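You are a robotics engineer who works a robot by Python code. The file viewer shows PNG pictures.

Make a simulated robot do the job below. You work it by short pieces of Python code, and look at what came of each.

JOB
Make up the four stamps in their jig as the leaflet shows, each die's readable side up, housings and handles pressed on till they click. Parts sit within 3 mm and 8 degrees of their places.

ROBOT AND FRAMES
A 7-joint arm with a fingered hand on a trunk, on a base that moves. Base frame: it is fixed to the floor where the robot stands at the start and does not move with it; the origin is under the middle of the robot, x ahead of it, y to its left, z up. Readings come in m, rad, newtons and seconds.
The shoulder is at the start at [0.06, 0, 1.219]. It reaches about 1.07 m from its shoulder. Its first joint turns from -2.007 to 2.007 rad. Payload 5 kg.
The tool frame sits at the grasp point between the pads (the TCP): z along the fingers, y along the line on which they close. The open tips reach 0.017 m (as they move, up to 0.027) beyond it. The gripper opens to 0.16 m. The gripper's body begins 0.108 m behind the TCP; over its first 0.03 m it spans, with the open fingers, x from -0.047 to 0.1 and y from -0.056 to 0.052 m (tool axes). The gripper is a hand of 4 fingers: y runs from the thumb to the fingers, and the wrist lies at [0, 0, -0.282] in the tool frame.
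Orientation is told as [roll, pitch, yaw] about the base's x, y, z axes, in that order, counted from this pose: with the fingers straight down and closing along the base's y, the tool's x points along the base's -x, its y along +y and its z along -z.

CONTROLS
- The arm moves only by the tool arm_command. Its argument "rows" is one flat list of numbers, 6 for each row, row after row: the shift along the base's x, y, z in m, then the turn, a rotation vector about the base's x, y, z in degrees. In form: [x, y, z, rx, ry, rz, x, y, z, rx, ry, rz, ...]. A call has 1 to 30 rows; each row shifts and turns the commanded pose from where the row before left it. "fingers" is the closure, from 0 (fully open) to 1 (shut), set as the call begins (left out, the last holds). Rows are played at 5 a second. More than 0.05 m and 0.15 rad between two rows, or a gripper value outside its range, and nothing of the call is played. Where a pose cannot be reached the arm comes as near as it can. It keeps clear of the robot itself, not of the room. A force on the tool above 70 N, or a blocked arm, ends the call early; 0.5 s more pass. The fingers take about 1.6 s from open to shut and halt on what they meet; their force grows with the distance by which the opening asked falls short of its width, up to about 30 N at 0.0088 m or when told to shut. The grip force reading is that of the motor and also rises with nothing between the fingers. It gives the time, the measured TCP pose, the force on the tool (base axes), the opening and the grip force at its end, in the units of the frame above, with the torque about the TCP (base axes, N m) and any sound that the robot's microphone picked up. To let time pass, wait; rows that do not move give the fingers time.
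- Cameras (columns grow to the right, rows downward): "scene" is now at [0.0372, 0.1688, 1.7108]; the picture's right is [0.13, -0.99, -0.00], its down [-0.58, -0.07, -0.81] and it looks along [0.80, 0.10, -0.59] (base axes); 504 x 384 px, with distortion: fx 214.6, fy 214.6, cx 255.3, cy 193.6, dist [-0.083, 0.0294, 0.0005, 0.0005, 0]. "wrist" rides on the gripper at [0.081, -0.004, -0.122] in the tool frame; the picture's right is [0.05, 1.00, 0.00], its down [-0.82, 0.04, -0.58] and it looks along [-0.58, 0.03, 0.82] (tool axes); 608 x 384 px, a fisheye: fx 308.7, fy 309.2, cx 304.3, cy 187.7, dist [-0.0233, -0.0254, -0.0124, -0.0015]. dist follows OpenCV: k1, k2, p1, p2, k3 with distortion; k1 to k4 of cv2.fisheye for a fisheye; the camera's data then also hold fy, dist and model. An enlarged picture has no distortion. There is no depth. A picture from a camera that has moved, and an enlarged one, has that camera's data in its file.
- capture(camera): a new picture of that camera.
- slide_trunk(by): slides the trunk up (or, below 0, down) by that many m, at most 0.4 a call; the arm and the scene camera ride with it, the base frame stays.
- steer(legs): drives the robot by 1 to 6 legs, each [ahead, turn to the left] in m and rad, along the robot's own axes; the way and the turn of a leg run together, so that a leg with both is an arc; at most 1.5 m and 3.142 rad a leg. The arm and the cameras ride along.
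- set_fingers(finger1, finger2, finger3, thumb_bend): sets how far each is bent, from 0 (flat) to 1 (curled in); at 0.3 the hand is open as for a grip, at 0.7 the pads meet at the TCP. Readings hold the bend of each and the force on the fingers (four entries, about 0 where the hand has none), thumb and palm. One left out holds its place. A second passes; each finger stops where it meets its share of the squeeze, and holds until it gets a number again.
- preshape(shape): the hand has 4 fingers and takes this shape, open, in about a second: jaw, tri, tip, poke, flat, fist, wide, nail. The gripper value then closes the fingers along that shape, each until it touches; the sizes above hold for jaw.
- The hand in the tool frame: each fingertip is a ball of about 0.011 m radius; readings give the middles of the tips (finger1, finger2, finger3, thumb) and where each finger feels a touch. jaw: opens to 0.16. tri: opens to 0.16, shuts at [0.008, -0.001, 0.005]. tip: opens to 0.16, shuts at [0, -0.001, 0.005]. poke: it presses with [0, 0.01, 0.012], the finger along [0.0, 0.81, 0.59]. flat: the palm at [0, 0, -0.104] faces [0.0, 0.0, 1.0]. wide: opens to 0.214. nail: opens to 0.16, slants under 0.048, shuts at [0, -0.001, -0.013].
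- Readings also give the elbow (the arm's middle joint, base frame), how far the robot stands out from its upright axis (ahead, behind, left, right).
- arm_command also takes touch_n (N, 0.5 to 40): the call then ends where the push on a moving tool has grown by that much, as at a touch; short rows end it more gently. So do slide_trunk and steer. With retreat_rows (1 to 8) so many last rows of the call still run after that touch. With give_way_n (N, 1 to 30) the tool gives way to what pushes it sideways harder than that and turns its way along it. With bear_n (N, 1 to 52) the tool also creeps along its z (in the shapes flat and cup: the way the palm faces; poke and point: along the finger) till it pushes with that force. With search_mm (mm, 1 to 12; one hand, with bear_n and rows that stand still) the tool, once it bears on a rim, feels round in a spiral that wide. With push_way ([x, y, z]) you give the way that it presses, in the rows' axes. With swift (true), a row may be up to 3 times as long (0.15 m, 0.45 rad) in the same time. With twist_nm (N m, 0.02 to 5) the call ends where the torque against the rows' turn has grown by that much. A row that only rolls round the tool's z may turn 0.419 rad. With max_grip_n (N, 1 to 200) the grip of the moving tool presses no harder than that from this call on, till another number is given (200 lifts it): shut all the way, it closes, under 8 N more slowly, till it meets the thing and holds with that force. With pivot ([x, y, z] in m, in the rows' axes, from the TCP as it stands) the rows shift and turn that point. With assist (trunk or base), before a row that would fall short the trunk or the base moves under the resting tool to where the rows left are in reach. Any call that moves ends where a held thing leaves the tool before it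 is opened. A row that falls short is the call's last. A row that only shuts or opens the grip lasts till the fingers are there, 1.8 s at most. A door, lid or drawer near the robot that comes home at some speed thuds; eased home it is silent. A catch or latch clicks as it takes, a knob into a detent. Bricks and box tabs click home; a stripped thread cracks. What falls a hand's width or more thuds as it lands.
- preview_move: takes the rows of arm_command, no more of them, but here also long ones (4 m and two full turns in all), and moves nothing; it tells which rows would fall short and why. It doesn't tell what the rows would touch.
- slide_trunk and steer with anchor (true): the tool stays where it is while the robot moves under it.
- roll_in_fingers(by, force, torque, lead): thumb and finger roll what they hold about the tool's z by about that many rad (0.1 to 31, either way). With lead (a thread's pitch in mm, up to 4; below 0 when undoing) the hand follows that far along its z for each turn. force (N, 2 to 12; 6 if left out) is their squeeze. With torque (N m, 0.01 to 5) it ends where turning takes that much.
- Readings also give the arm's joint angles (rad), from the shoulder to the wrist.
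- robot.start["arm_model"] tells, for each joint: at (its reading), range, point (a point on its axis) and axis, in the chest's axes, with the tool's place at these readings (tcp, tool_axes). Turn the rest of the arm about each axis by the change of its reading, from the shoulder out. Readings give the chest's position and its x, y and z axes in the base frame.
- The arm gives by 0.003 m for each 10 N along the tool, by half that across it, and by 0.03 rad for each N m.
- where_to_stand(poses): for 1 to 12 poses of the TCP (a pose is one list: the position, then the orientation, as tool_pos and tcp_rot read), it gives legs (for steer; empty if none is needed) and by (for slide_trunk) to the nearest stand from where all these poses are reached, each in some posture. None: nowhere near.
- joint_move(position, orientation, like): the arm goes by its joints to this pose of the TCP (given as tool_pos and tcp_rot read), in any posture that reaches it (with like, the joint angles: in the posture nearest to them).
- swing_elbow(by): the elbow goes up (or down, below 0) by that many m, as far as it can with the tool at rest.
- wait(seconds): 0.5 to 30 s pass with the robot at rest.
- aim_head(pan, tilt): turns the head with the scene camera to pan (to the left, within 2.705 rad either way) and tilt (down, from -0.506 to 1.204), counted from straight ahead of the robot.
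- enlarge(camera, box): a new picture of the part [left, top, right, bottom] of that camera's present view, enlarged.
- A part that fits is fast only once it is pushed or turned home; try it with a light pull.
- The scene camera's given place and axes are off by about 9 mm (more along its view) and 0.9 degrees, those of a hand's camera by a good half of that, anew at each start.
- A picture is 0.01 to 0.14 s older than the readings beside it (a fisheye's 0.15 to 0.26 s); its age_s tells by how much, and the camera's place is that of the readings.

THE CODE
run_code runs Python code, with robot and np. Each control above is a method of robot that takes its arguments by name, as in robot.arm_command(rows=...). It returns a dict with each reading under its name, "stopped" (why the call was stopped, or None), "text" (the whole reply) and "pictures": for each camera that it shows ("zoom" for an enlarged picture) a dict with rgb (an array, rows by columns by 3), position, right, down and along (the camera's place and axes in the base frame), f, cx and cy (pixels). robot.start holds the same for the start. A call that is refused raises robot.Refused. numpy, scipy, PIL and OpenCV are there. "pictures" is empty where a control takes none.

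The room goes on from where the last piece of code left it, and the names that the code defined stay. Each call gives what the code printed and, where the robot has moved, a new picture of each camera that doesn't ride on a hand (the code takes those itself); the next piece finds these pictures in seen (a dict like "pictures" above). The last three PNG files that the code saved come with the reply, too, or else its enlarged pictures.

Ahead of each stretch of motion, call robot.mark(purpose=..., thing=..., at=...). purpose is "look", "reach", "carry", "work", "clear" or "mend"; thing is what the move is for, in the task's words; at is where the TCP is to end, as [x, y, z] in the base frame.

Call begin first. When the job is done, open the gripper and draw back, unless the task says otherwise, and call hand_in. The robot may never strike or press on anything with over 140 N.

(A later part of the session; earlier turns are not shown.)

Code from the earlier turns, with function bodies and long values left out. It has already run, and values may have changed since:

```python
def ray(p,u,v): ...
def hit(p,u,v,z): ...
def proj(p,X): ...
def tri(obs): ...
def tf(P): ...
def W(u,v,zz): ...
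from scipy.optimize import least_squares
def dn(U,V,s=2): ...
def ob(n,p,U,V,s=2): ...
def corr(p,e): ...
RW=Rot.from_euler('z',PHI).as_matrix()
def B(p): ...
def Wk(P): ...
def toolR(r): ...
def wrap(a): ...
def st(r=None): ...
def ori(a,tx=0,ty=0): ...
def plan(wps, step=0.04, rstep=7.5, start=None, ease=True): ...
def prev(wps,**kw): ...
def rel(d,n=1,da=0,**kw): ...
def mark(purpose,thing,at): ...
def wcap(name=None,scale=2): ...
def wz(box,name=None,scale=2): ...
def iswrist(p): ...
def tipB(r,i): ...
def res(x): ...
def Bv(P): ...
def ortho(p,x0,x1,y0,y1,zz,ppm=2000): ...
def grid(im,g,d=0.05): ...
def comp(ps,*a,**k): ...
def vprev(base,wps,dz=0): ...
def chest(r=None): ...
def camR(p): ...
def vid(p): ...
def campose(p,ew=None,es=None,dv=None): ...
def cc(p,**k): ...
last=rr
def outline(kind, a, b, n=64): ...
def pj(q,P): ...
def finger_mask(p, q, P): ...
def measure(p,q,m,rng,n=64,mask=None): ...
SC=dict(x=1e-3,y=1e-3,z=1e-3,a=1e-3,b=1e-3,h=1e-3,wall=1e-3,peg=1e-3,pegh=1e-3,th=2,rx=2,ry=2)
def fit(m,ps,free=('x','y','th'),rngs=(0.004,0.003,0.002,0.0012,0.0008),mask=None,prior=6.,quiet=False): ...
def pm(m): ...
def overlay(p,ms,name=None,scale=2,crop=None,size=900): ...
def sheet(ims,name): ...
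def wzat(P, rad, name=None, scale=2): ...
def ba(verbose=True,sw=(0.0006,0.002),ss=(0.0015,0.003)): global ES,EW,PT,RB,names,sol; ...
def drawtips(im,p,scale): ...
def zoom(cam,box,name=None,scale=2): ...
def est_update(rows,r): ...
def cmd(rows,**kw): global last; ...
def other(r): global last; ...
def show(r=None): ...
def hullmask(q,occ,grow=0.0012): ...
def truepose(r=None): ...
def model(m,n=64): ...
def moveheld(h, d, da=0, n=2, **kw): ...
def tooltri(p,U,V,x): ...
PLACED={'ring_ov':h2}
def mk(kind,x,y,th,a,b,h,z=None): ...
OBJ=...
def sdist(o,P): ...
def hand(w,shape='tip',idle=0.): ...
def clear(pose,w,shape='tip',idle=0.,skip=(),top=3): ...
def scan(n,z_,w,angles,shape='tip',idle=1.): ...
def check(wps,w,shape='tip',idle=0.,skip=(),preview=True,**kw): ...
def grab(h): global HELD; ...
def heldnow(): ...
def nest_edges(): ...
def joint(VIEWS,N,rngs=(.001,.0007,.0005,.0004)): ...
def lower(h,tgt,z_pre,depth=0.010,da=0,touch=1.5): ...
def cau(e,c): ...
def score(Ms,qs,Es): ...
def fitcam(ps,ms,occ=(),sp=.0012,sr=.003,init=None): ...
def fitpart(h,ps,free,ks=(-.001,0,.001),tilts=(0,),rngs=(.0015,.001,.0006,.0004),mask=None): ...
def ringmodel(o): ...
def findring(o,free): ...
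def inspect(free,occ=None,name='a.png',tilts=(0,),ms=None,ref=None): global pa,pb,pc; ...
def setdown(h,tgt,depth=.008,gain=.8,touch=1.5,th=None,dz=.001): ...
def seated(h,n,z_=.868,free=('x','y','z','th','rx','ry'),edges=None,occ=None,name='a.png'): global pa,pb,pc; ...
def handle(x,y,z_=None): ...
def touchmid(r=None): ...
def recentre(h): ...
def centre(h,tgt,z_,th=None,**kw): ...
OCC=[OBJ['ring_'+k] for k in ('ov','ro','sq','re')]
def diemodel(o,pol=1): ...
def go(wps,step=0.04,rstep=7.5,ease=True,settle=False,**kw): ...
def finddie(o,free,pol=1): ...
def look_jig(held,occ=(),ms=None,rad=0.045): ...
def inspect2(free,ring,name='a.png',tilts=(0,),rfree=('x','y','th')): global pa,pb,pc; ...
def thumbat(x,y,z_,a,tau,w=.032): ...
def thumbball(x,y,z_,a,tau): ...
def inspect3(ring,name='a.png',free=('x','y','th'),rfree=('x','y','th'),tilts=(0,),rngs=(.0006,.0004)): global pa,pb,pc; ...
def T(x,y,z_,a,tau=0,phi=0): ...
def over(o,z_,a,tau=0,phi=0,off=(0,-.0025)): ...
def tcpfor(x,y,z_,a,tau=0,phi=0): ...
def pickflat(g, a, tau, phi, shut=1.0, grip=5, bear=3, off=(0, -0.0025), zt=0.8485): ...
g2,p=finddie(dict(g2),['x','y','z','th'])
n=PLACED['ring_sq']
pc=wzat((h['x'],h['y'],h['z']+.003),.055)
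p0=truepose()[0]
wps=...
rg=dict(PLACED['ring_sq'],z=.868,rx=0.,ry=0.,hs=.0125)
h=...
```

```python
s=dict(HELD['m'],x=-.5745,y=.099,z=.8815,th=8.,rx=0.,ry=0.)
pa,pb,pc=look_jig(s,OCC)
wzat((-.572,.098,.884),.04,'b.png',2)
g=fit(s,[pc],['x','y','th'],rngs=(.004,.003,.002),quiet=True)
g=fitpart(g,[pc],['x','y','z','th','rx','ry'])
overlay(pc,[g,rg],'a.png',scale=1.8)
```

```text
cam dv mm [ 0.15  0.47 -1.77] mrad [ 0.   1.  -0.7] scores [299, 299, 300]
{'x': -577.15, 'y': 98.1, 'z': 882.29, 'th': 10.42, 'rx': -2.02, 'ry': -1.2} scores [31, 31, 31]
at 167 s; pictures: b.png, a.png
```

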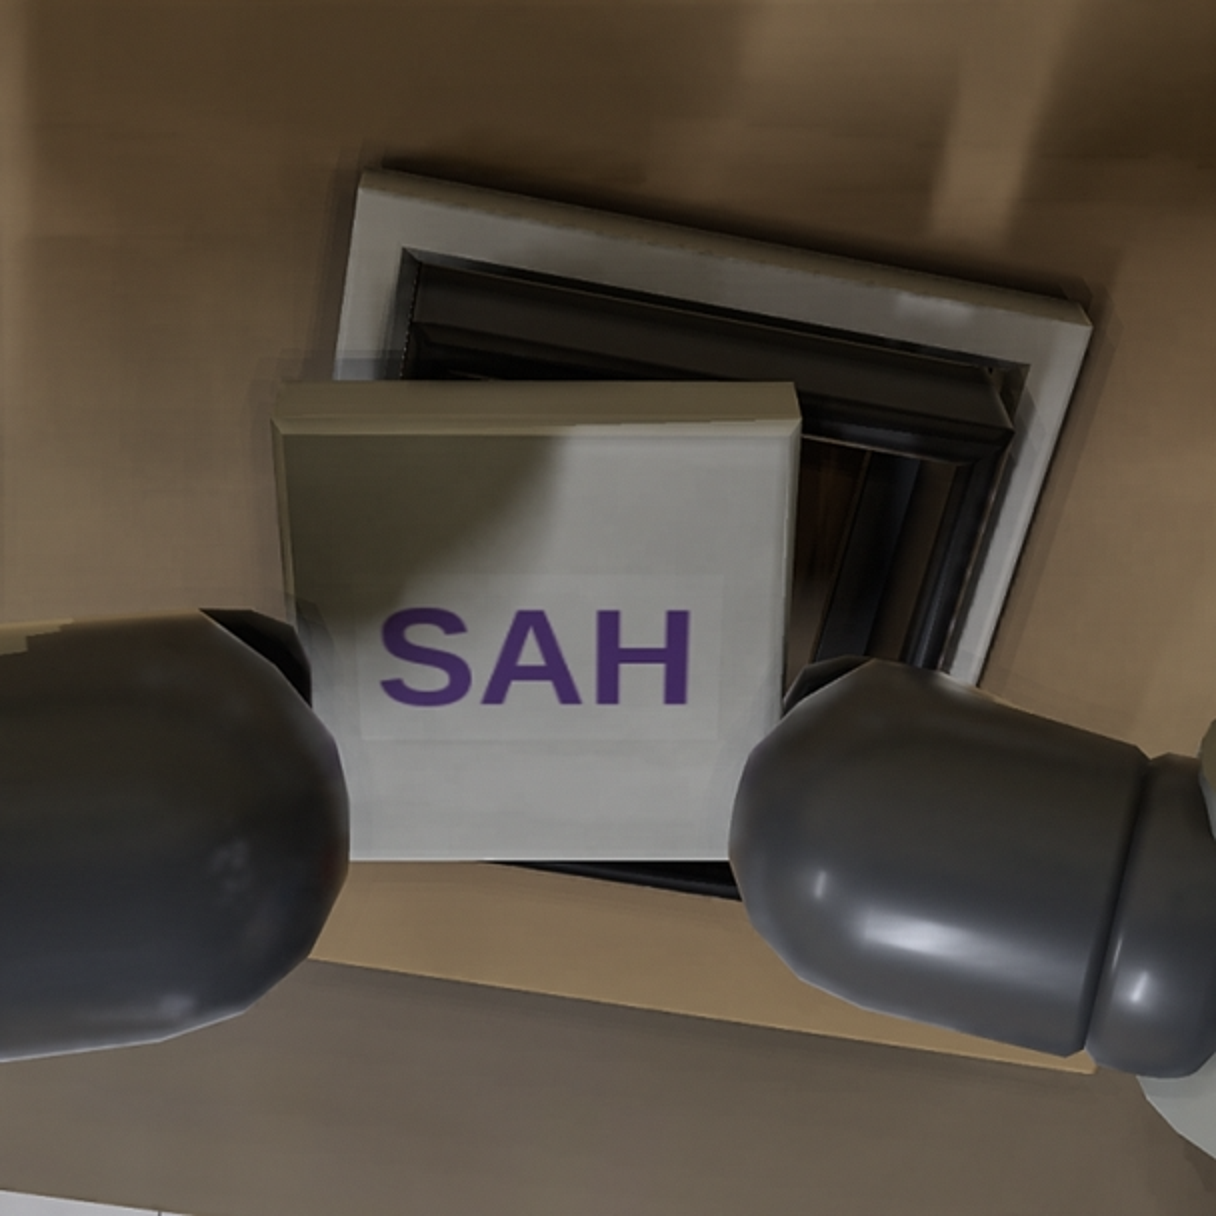

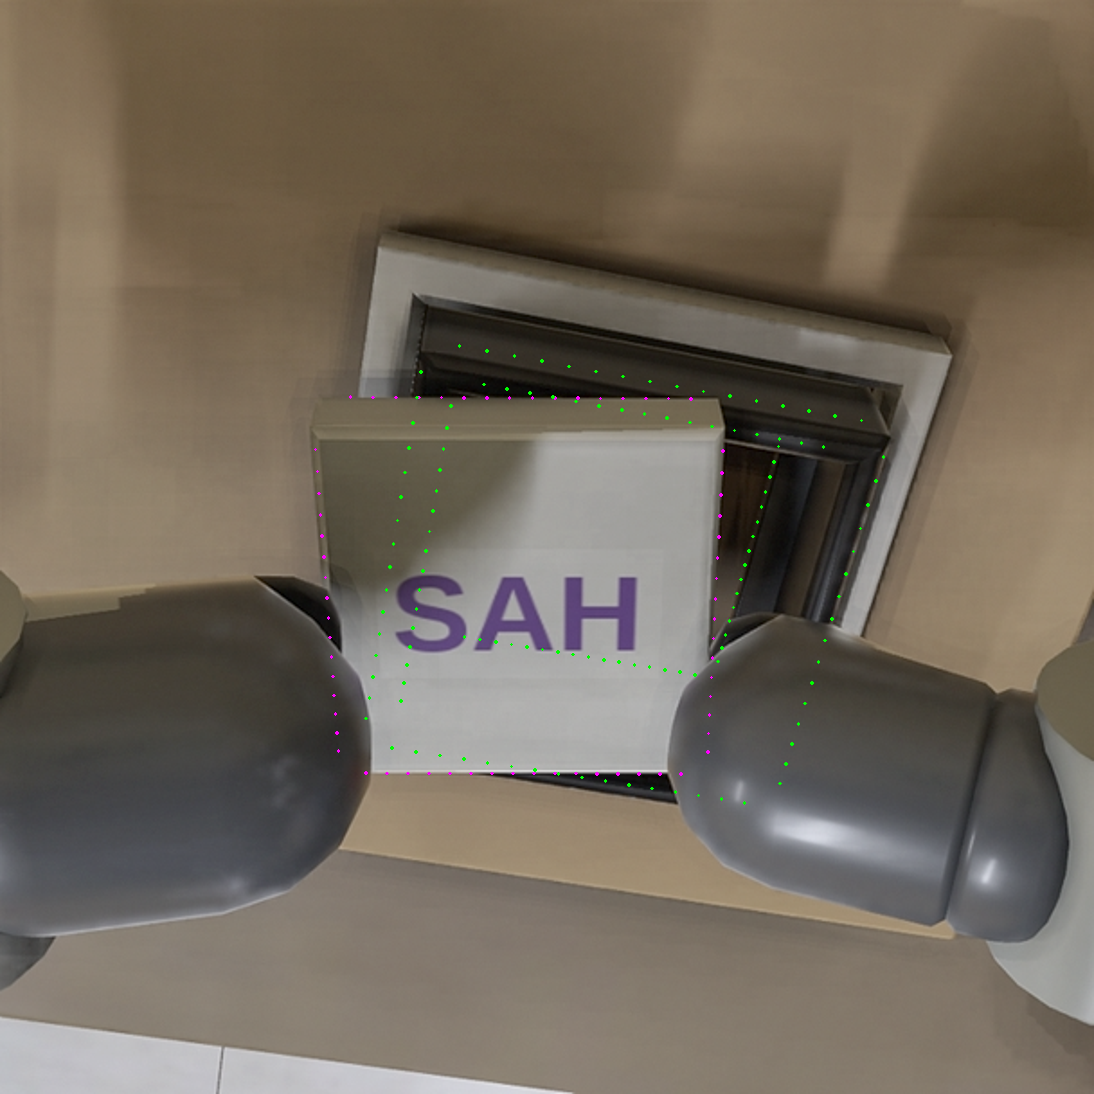

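```python
g=fitpart(dict(g,z=.8812,rx=0.,ry=0.),[pc],['x','y','th'],ks=(0,))
r_=fitpart(rg,[pc],['x','y','th'],mask=hullmask(cc(pc),[g],.0008),ks=(-.001,0,.001),rngs=(.0015,.001,.0007,.0004))
overlay(pc,[g,r_],'a.png',scale=1.8)
pt,Rt=truepose(); dvp=pt-st()[0]; print(pt,dvp)
a=g['th']-90
t=np.array(over(g,.8829,a,1.3,2.1,off=(0,-.0016))); t[:3]-=dvp; t1=t.copy(); t1[2]=.897
print(t,clear(t,.044,'nail',0,skip=('ring_sq',),top=3))
mark('mend','SAH die',t)
cmd(list(plan([tuple(t1)],step=.002,ease=False)[0])+list(np.array([[0,0,-.002,0,0,0],[0,0,-.005,0,0,0],[0,0,-.005,0,0,0],[0,0,t[2]-.897+.012,0,0,0],[0]*6,[0]*6])),fingers=.725,touch_n=3)
pa,pb,pc=look_jig(g,OCC)
g=fitpart(g,[pc],['x','y','th'],ks=(0,)); overlay(pc,[g,r_],'a.png',scale=1.8)
pt,Rt=truepose(); print(pt,Rt.inv().apply(np.array([g['x'],g['y'],g['z']])-pt)*1e3)
```

```text
{'x': -577.27, 'y': 97.19, 'z': 881.2, 'th': 9.1, 'rx': 0.0, 'ry': 0.0} scores [14]
{'x': -568.24, 'y': 96.25, 'z': 868.0, 'th': -0.4, 'rx': 0.0, 'ry': 0.0} scores [25, 25, 12]
[-0.5754  0.1001  0.8986] [ 0.0002  0.0005 -0.0018]
[ -0.5758   0.097    0.8847 -80.8952   2.2793  -0.9513] [(11.1, 'ring_re', 'thumb'), (11.9, 'nest_sq', 'finger'), (14.0, 'leaf', 'idle')]
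t 169.3 | p [-0.5757  0.0973  0.8843] e [ 0.3  0.6 -0.8] rpy [  1.3   2.2 -80.8] F [ 0.   0.  -0.7] w 0.0427 grip 0.1
   tips [0.0002, 0.0312, -0.0117] [-0.0007, -0.0355, -0.0143] idle [0.0309, 0.1248, -0.0154] ff [0.0, 0.0, 0.1, 0.0, 0.0, 0.0] q [-1.258, 0.689, -0.021, 2.353, -0.361, 0.106, 2.655] elbow [-0.52  0.03  1.55] chest z 1.2791
   >> mean force: [0.14, 0.08, 0.25]
cam dv mm [ 1.14 -0.5  -1.16] mrad [ 0.6 -0.7 -0.7] scores [274, 274, 274]
{'x': -576.84, 'y': 97.2, 'z': 881.2, 'th': 10.08, 'rx': 0.0, 'ry': 0.0} scores [36]
[-0.5746  0.0968  0.8831] [-0.6886 -2.2196 -1.8948]
at 169 s; pictures: scene, a.png
```

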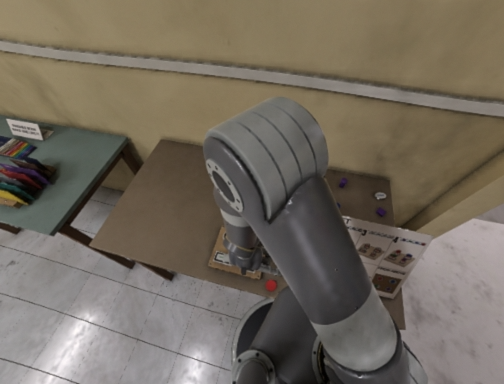

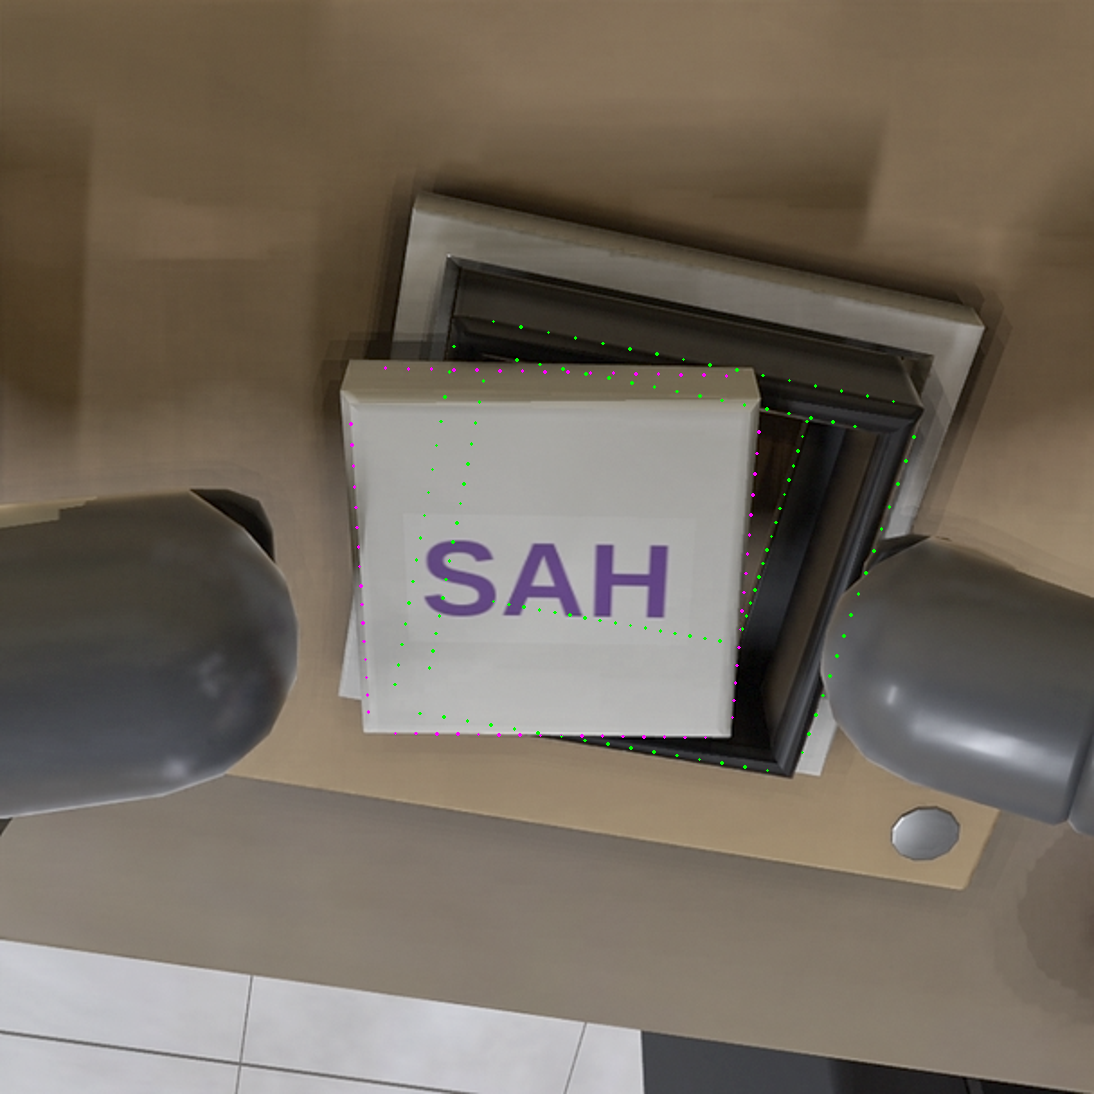

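```python
g=fitpart(g,[pc],['x','y','z','th'],rngs=(.0015,.001,.0006,.0004)); overlay(pc,[g,r_],'a.png',scale=1.8)
print(Rt.inv().apply(np.array([g['x'],g['y'],g['z']])-pt)*1e3)
g_=fitpart(g,[pc],['x','y','z','th','rx','ry'],rngs=(.001,.0006,.0004))
```

```text
{'x': -576.8, 'y': 96.91, 'z': 880.79, 'th': 10.1, 'rx': 0.0, 'ry': 0.0} scores [40, 40, 40]
[-0.3827 -2.2335 -2.2971]
{'x': -576.92, 'y': 97.39, 'z': 880.96, 'th': 10.05, 'rx': -3.86, 'ry': -0.51} scores [38, 48, 48]
at 169 s; pictures: a.png
```

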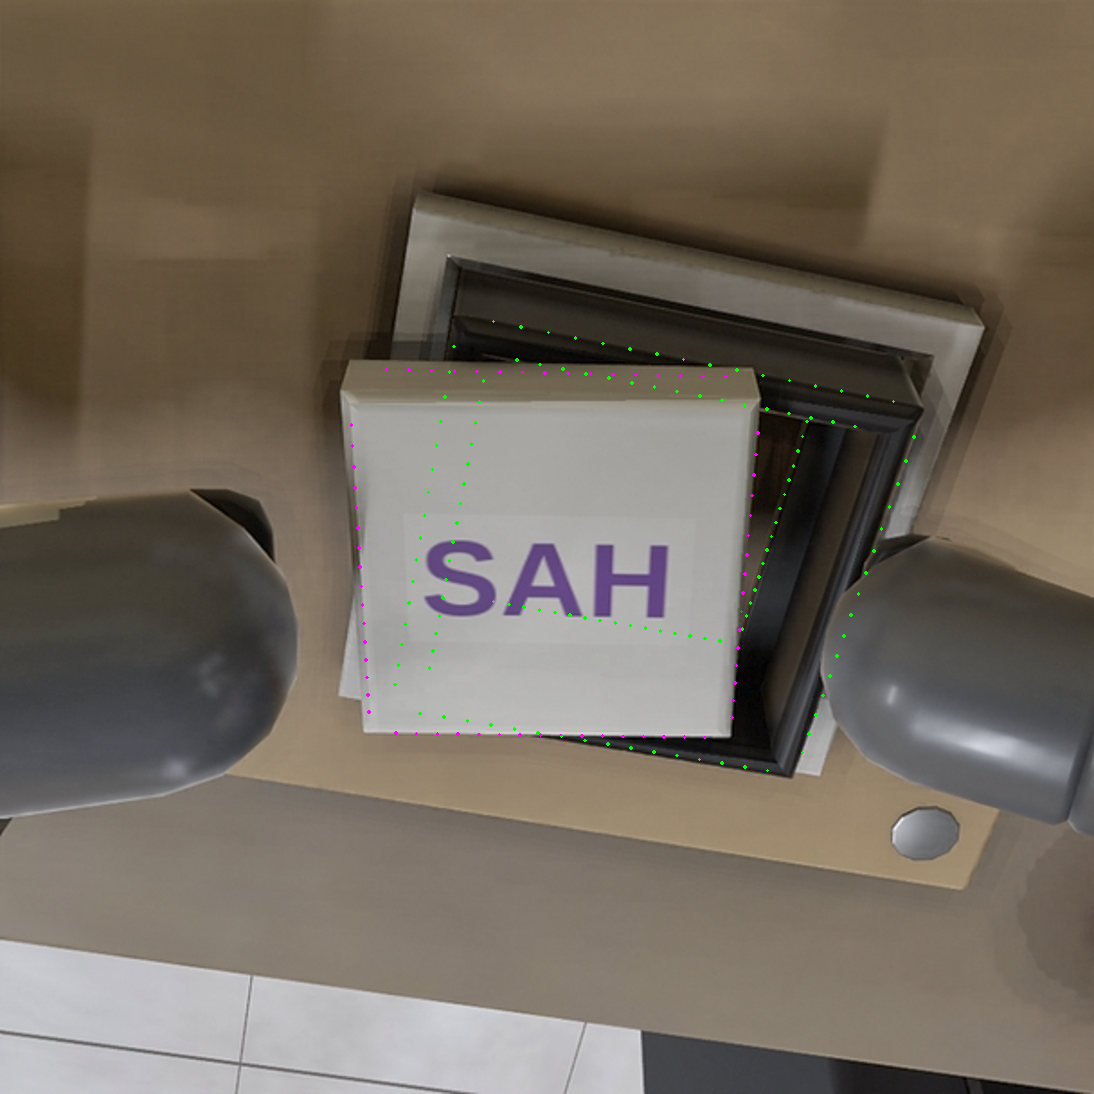

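```python
def pnp(p,m,pts,free,scale=1.8):
    q=cc(p); L=np.array([a for a,_ in pts],float); U=(np.array([b for _,b in pts],float))/scale-.5
    def f(x):
        mm=dict(m); mm.update({k:v*SC[k] for k,v in zip(free,x)})
        P=ori(mm['th'],mm.get('rx',0),mm.get('ry',0)).apply(L*[mm['a']/2,(mm['b'] or mm['a'])/2,mm['h']])+[mm['x'],mm['y'],mm['z']]
        return (pj(q,P)-U).ravel()
    s=least_squares(f,[m[k]/SC[k] for k in free]); mm=dict(m); mm.update({k:float(v*SC[k]) for k,v in zip(free,s.x)})
    print({k:round(mm[k]/SC[k],2) for k in free},'rms',np.sqrt((s.fun**2).mean()).round(2)); return mm
pts=[((-1,1,1),(341,391)),((1,1,1),(761,399)),((-1,-1,1),(363,733)),((1,-1,1),(731,738)),((-1,1,0),(349,360)),((1,1,0),(753,368))]
g=pnp(pc,g,pts,['x','y','z','th','rx','ry'])
print(Rt.inv().apply(np.array([g['x'],g['y'],g['z']])-pt)*1e3)
g_=pnp(pc,g,pts,['x','y','z','th','rx','ry','h'])
```

```text
{'x': -577.45, 'y': 98.67, 'z': 883.34, 'th': 5.09, 'rx': 0.0, 'ry': 0.05} rms 0.26
[-2.3196 -2.5404  0.1936]
{'x': -577.44, 'y': 98.64, 'z': 883.13, 'th': 5.09, 'rx': 0.02, 'ry': 0.05, 'h': 6.4} rms 0.2
at 169 s; pictures: none, as the robot has not moved
```

```python
def pnp(p,m,pts,free,scale=1.8):
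    q=cc(p); L=np.array([a for a,_ in pts],float); U=(np.array([b for _,b in pts],float))/scale-.5
    def f(x):
        mm=dict(m); mm.update({k:v*SC[k] for k,v in zip(free,x)})
        P=ori(mm['th'],mm.get('rx',0),mm.get('ry',0)).apply(L*[mm['a']/2,(mm['b'] or mm['a'])/2,mm['h']])+[mm['x'],mm['y'],mm['z']]
        return (pj(q,P)-U).ravel()
    s=least_squares(f,[m[k]/SC[k] for k in free]); mm=dict(m); mm.update({k:float(v*SC[k]) for k,v in zip(free,s.x)})
    print({k:round(mm[k]*(1e3 if SC[k]==1e-3 else 1),2) for k in free},'rms',np.sqrt((s.fun**2).mean()).round(2)); return mm
print(g['th'])
cmd([np.r_[RW@np.array([-.0004,.0013,.0007]),0,0,.9],[0]*6,[0]*6,[0]*6,[0]*6],fingers=.9,max_grip_n=5)
print(last['bend'],last['fingertips'])
pa,pb,pc=look_jig(g,OCC); overlay(pc,[g,r_],'a.png',scale=1.8); print(truepose()[0])
```

```text
10.184991317002378
t 170.8 | p [-0.5763  0.0987  0.8852] e [-0.6  0.4  0.7] rpy [  1.3   2.2 -80. ] F [-0.6 -0.1  2. ] w 0.0266 grip 5.3
   tips [-0.0002, 0.0234, -0.0115] [0.0001, -0.0259, -0.0141] idle [0.0303, 0.1061, -0.0017] ff [0.0, 3.3, 0.0, 0.0, 3.4, 0.0] q [-1.253, 0.688, -0.017, 2.349, -0.37, 0.112, 2.642] elbow [-0.52  0.03  1.55] chest z 1.2791
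   >> mean force: [0.02, -0.02, 0.55]
   >> touch: [-, [0.0003, 0.0159, -0.0024], -, [0.0003, -0.0171, -0.0011]]
[0.17, 0.69, 0.17, 0.53] [[0.0303, 0.1061, -0.0017], [-0.0002, 0.0234, -0.0115], [-0.0298, 0.1067, -0.0015], [0.0001, -0.0259, -0.0141]]
cam dv mm [ 1.05 -0.38 -1.45] mrad [ 0.5 -0.4 -0.4] scores [275, 275, 275]
[-0.5753  0.0983  0.8838]
at 171 s; pictures: scene, a.png
```

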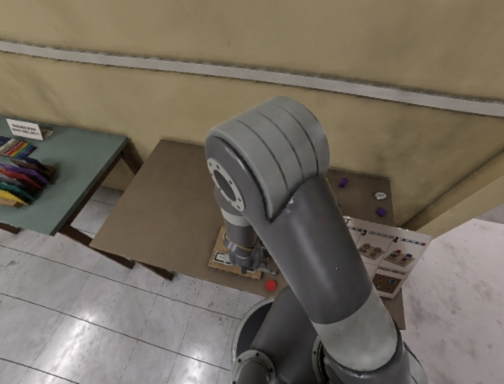

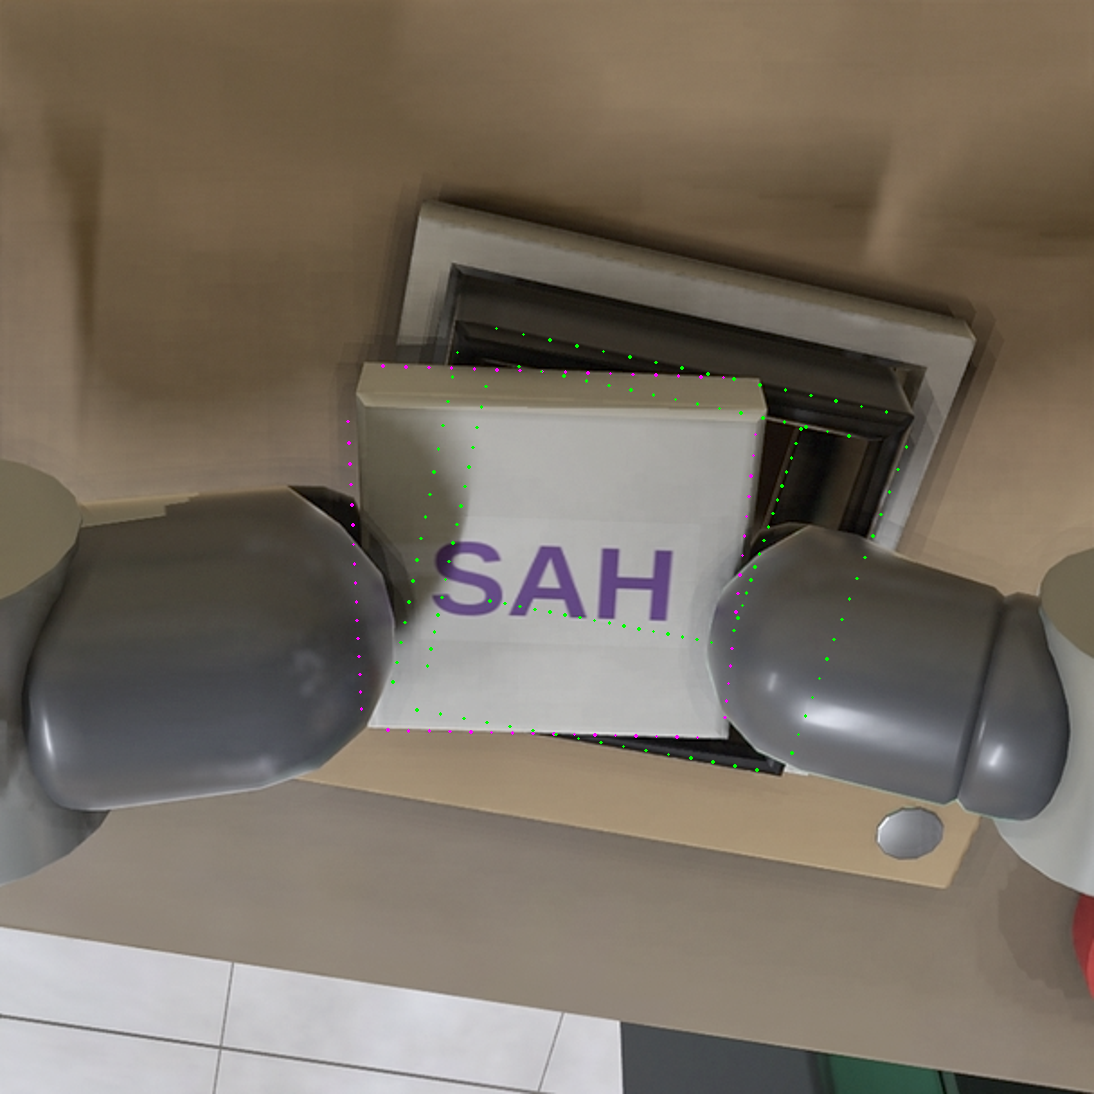

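```python
pts=[((-1,1,1),(357,393)),((1,1,1),(767,406)),((-1,-1,1),(369,727)),((1,-1,1),(728,738)),((-1,1,0),(365,362)),((1,1,0),(759,379))]
g=pnp(pc,dict(g,h=.0064),pts,['x','y','z','th','rx','ry'])
g_=pnp(pc,dict(g,z=.8815,rx=0.,ry=0.),pts,['x','y','a','th'])
grab(g_)
mark('mend','SAH die',(r_['x']+.002,r_['y'],.882))
pt,Rt=truepose(); dvp=pt-st()[0]
t=np.array(tcpfor(r_['x'],r_['y'],.8835,-80+(r_['th']-g_['th']),1.3,2.2)); t[:3]-=dvp; print(t)
p0=st()[0]
go([T(p0[0]+.0005,p0[1],p0[2]+.0025,-80.3,1.3,2.2),tuple(t)],step=.003,rstep=3,settle=True)
pa,pb,pc=look_jig(heldnow(),OCC); hn=heldnow(); overlay(pc,[hn,r_],'a.png',scale=1.8); print({k:round(float(hn[k])*1e3,2) for k in 'xyz'},hn['th'],hn['rx'],hn['ry'])
```

```text
{'x': -576.74, 'y': 98.66, 'z': 882.68, 'th': 9.86, 'rx': -0.44, 'ry': 0.01} rms 0.42
{'x': -576.61, 'y': 98.02, 'a': 34.38, 'th': 9.88} rms 0.46
in hand [ 0.1572 -1.4267 -2.2372] [-2.1982  1.2964 89.8877]
[ -0.5679   0.0967   0.8872 -90.2852   2.1935  -1.3109]
t 172.5 | p [-0.5676  0.0969  0.8869] e [ 1.2  0.8 -1.2] rpy [  1.3   2.2 -90.2] F [ 0.7 -0.4 -0.3] w 0.0265 grip 5.0
   tips [-0.0002, 0.0234, -0.0115] [0.0001, -0.0259, -0.0141] idle [0.0297, 0.1001, 0.0015] ff [0.1, 3.7, 0.0, 0.1, 3.6, 0.1] q [-1.272, 0.681, -0.049, 2.368, -0.185, 0.103, 2.634] elbow [-0.52  0.03  1.55] chest z 1.2795
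   >> mean force: [-0.45, 0.2, -0.3]
   >> touch: [-, [0.0003, 0.0157, -0.0017], -, [0.0003, -0.0175, -0.0021]]
cam dv mm [ 1.05 -0.75 -0.61] mrad [-0.1 -0.9  0.9] scores [258, 258, 258]
{'x': -567.92, 'y': 96.09, 'z': 884.02} -0.24453140926987119 0.006304642456400019 -0.00561931037999746
at 173 s; pictures: scene, a.png
```

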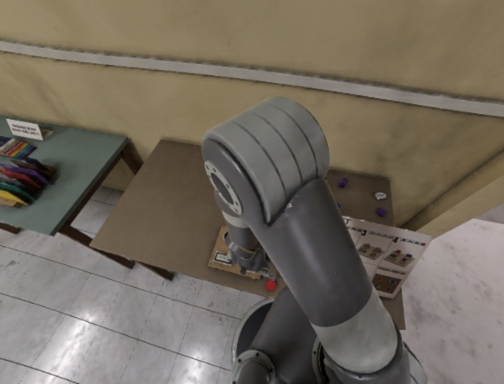

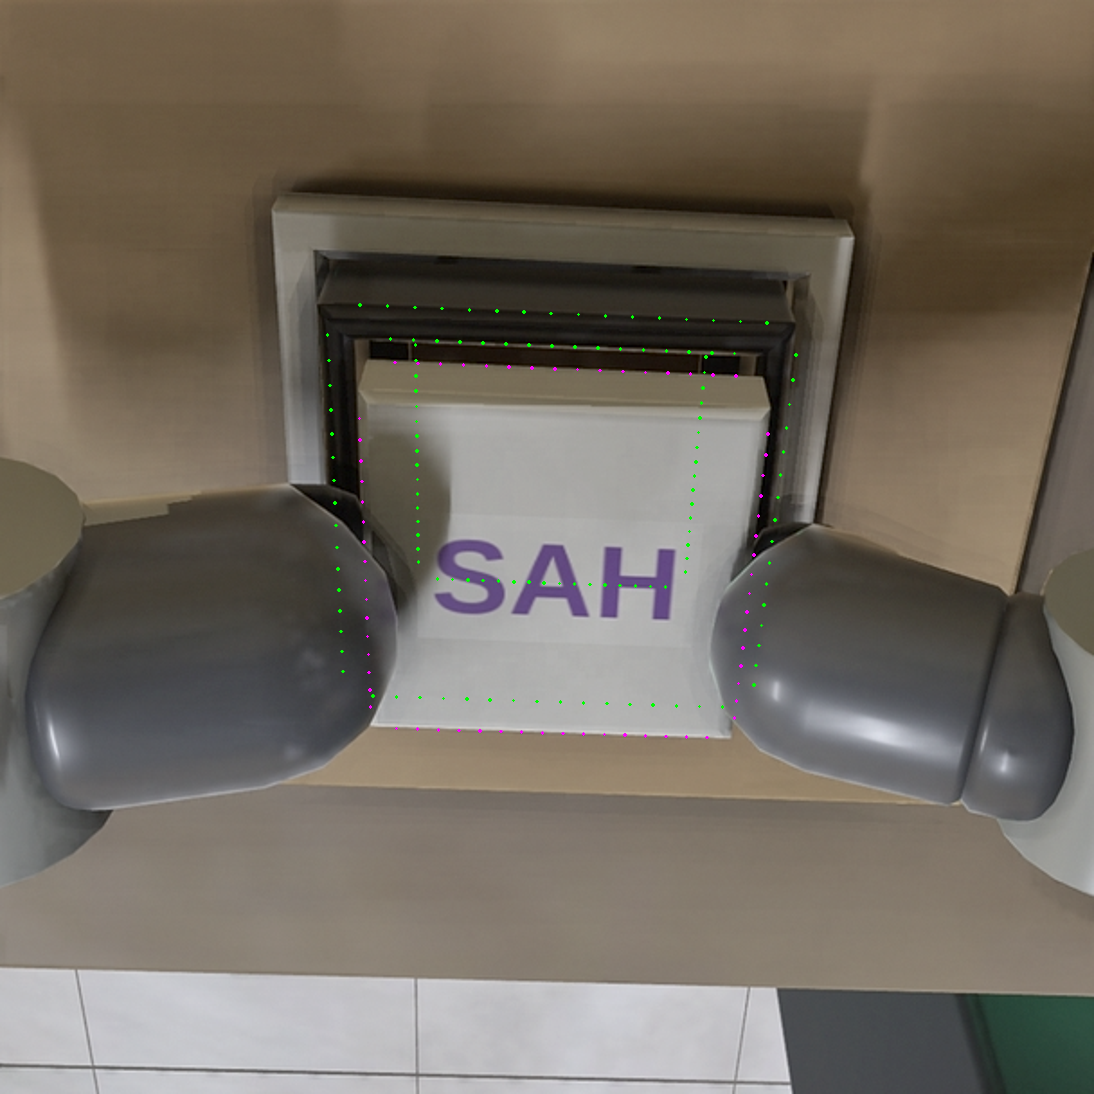

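```python
r_=fitpart(r_,[pc],['x','y','th'],mask=hullmask(cc(pc),[hn],.0008),ks=(0,),rngs=(.001,.0007,.0004))
setdown(hn,(r_['x'],r_['y']),depth=.008,gain=.8,touch=1.5,th=r_['th'],dz=.001)
pa,pb,pc=look_jig(heldnow(),OCC); hn=heldnow(); overlay(pc,[hn,r_],'a.png',scale=1.8); print({k:round(float(hn[k])*1e3,2) for k in 'xyz'},hn['th'],hn['rx'],hn['ry'])
```

```text
{'x': -568.66, 'y': 96.39, 'z': 868.0, 'th': -0.21, 'rx': 0.0, 'ry': 0.0} scores [35]
in hand [ 0.1572 -1.4267 -2.2372] [-2.1982  1.2964 89.8877]
t 174.4 | p [-0.5679  0.0973  0.8808] e [0.8 0.7 2.6] rpy [  1.2   2.2 -90.1] F [-1.5  0.8  0.6] w 0.0266 grip 4.5
   tips [-0.0002, 0.0234, -0.0115] [0.0001, -0.0259, -0.0141] idle [0.0297, 0.1001, 0.0015] ff [0.1, 3.8, 0.0, 0.0, 4.5, 0.0] q [-1.274, 0.698, -0.049, 2.36, -0.18, 0.089, 2.637] elbow [-0.52  0.04  1.55] chest z 1.2795
   >> touch: [-, [0.0005, 0.0169, -0.0027], -, [-0.0005, -0.0178, -0.0018]]
   >> stopped in row 7: the force on the tool changed by as much as was asked; the commanded pose now lies on the row's line, as far along as the tool got
cam dv mm [ 0.72 -0.23 -0.71] mrad [-0.  -0.4  0.9] scores [234, 234, 234]
{'x': -568.56, 'y': 97.02, 'z': 877.78} -0.17284811168402 0.01969459600508619 0.04912754542313684
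at 174 s; pictures: scene, a.png
```

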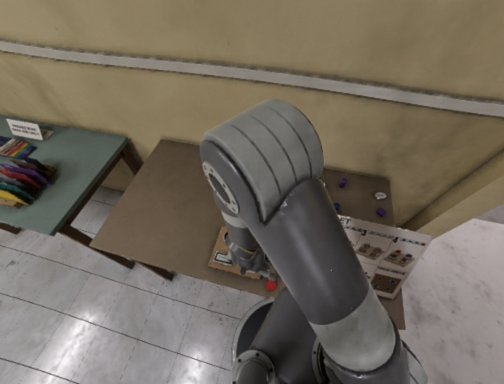

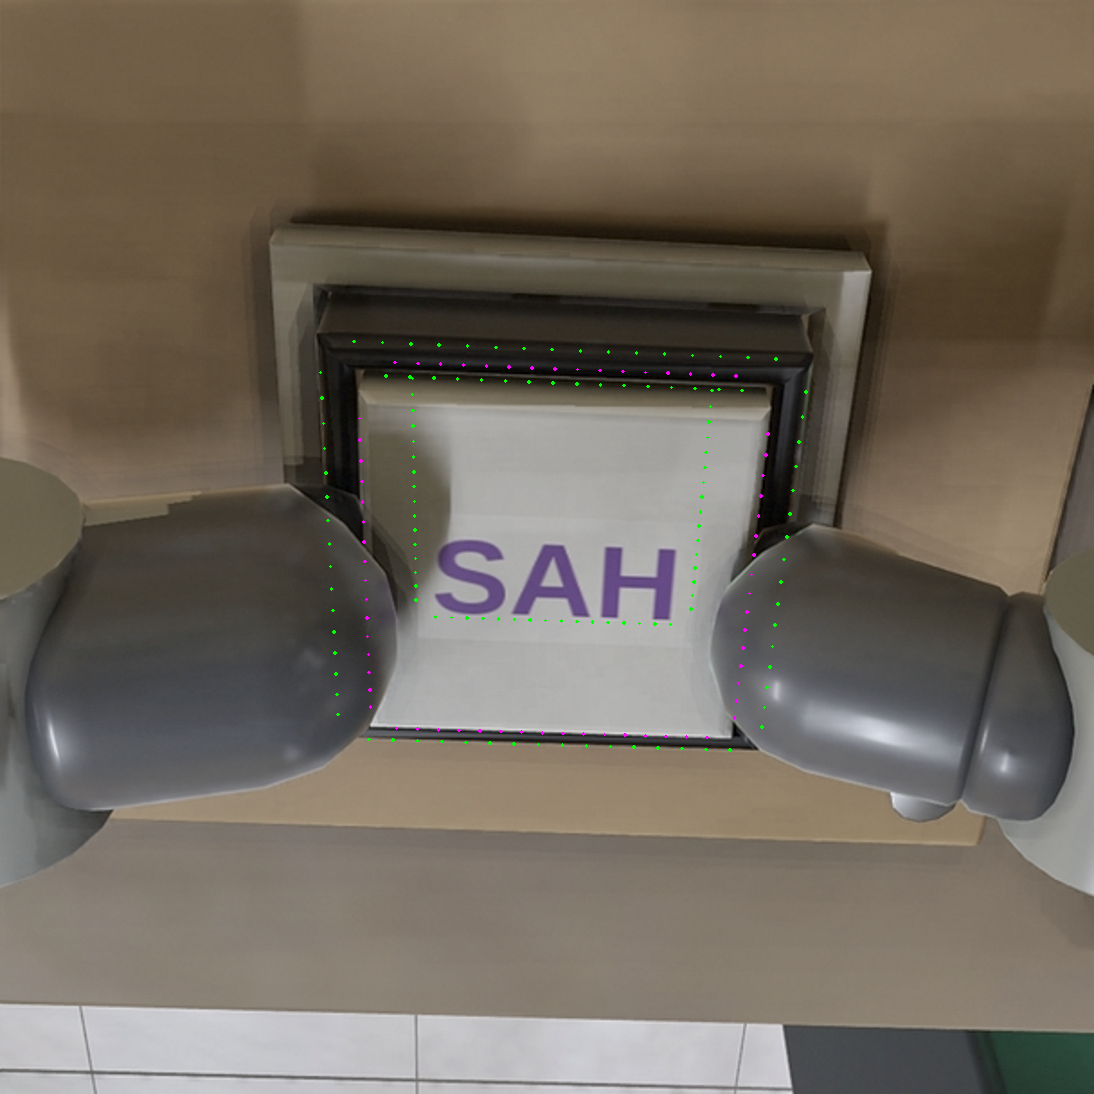

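```python
def wrow(dx=0,dy=0,dz=0,da=0): return np.r_[RW@np.array([dx,dy,dz],float),0,0,da]
mark('clear','SAH die',(-.58,.097,.905))
cmd([wrow(dz=.0004),wrow(dz=.0004),wrow(dz=.0008),wrow(-.002,0,.004,-2),wrow(-.007,0,.010,-6),wrow(-.004,0,.008,-4),wrow(0,0,.002,-1)],fingers=.745)
s=dict(hn,x=r_['x'],y=r_['y'],z=.8712,rx=0.,ry=0.,edges=[((.0006,.0068,1),'back',1)])
pa,pb,pc=look_jig(s,OCC); g=fitpart(s,[pc],['x','y','th'],ks=(0,),rngs=(.001,.0007,.0004)); overlay(pc,[g],'a.png',scale=1.8)
wcap('w.png')
PLACED['die_sq']=g; PLACED['ring_sq']=dict(r_)
```

```text
t 177.3 | p [-0.5811  0.097   0.9065] e [-0.7 -1.7  0.3] rpy [   1.2    2.2 -103.1] F [ 0.4  0.  -1. ] w 0.0402 grip 0.3
   tips [0.0004, 0.0313, -0.0117] [0.0005, -0.033, -0.0141] idle [0.0299, 0.1247, -0.0141] ff [0.1, 0.1, 0.0, 0.0, 0.0, 0.0] q [-1.347, 0.632, -0.099, 2.346, 0.04, 0.199, 2.621] elbow [-0.52  0.01  1.57] chest z 1.2799
cam dv mm [ 0.79 -1.73 -1.03] mrad [-0.6  0.   1.5] scores [339, 339, 339]
{'x': -568.51, 'y': 97.45, 'z': 871.2, 'th': -0.39, 'rx': 0.0, 'ry': 0.0} scores [38]
at 177 s; pictures: scene, a.png, w.png
```

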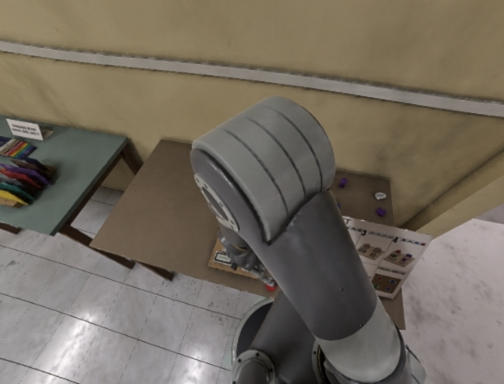

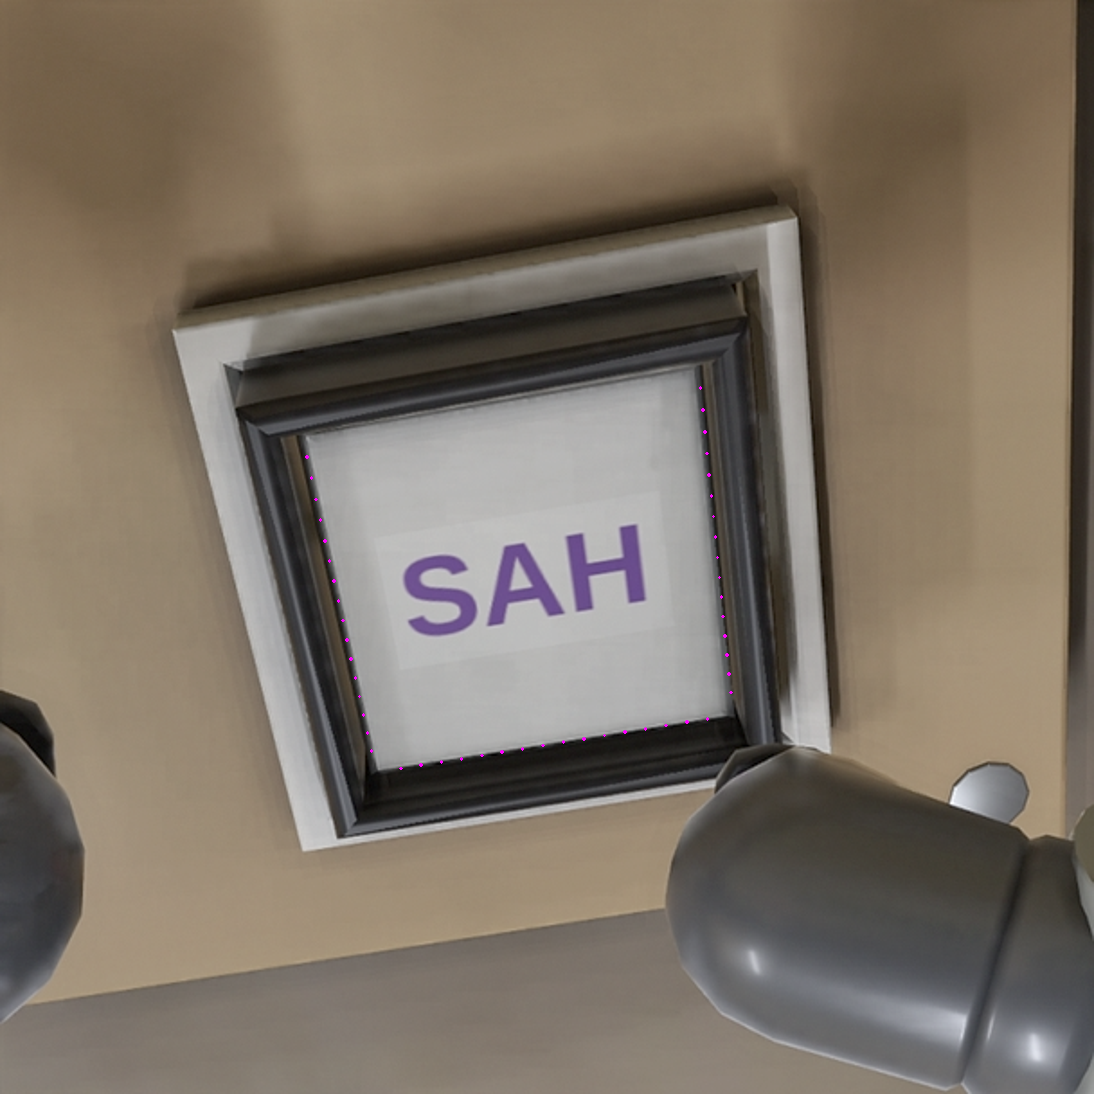

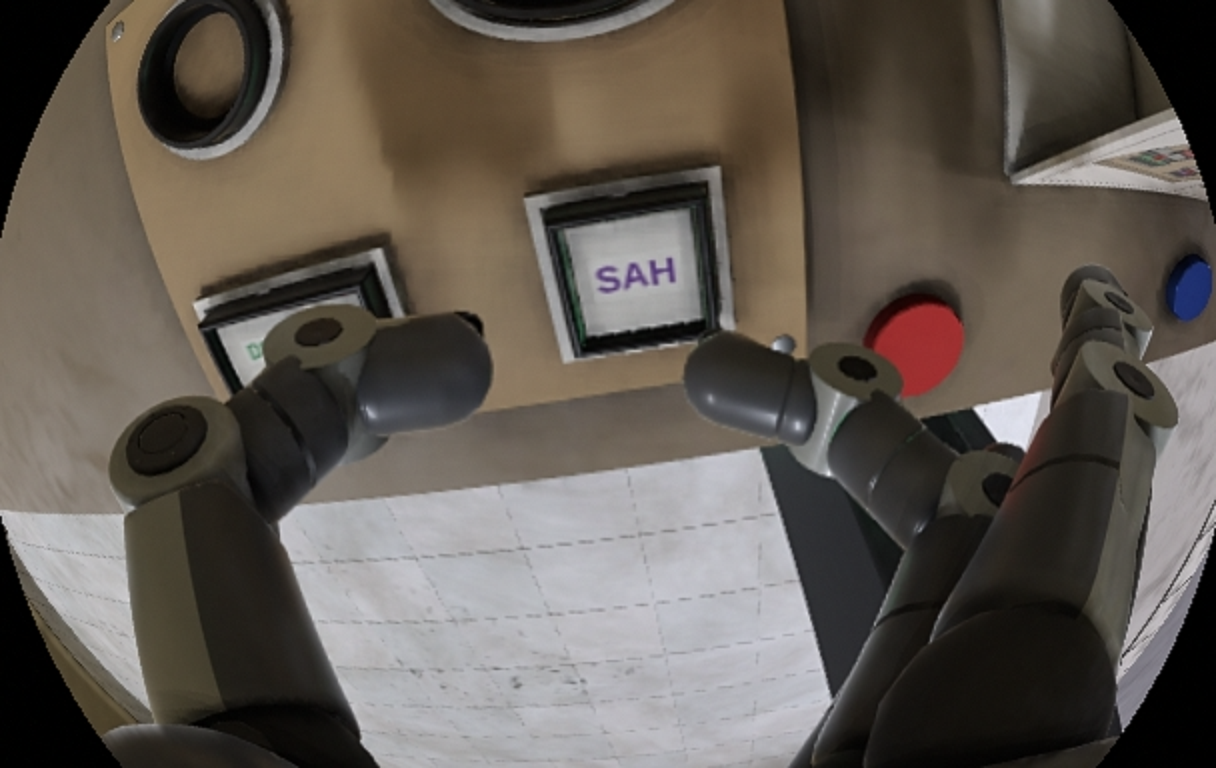

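```python
o=OBJ['die_ov']
wps=[T(-.605,.13,.935,-108,1,1),T(-.615,.27,.955,-118,.8,0),T(-.56,.39,.96,-130,.8),T(-.42,.47,.955,-145,.8),T(-.2,.53,.945,-160,.8),T(-.06,.562,.915,-165,.8),over(o,.885,-165,.8)]
check(wps,.046,'nail',0.,skip=('die_ov',),step=.045)
rows,Q=plan(wps,step=.045); print(len(rows))
print(clear(over(o,.8515,-165,.8),.046,'nail',0,skip=('die_ov',),top=3))
```

```text
23 rows; [('ring_sq', (25.3, 'finger', [-0.581, 0.097, 0.907, -103.17])), ('ring_re', (30.8, 'thumb', [-0.581, 0.097, 0.907, -103.17])), ('wall', (31.1, 'thumb', [-0.028, 0.565, 0.885, -165.0])), ('leaf', (33.4, 'idle', [-0.581, 0.097, 0.907, -103.17]))]
every row is in reach
23
[(4.8, 'pad_sq', 'idle'), (31.1, 'wall', 'thumb'), (54.5, 'pad_re', 'idle')]
at 177 s; pictures: scene
```

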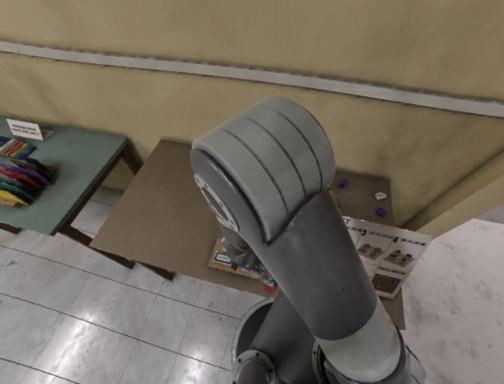

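```python
mark('reach','ASLI die',over(o,.8515,-165))
go(wps,step=.045,settle=True,fingers=.71)
wcap('w.png')
g,p=finddie(dict(o,h=.0064),['x','y','z','th'])
```

```text
t 182.3 | p [-0.0286  0.5654  0.8846] e [-0.5  1.9 -0.8] rpy [   0.8   -0.  -165. ] F [-0.3 -0.2 -0.3] w 0.0474 grip 0.1
   tips [0.0, 0.0326, -0.0115] [0.0005, -0.0358, -0.0143] idle [0.0299, 0.1247, -0.0141] ff [0.0, 0.0, 0.1, 0.1, 0.1, 0.0] q [-0.068, 1.358, -0.337, 0.763, 0.016, 1.269, 2.028] elbow [-0.19  0.24  1.33] chest z 1.2791
   >> mean force: [0.2, -0.08, -0.08]
{'x': -30.61, 'y': 568.56, 'z': 851.09, 'th': 15.15, 'rx': 0.0, 'ry': 0.0} scores [57, 57, 57]
at 182 s; pictures: scene, w.png, a.png
```

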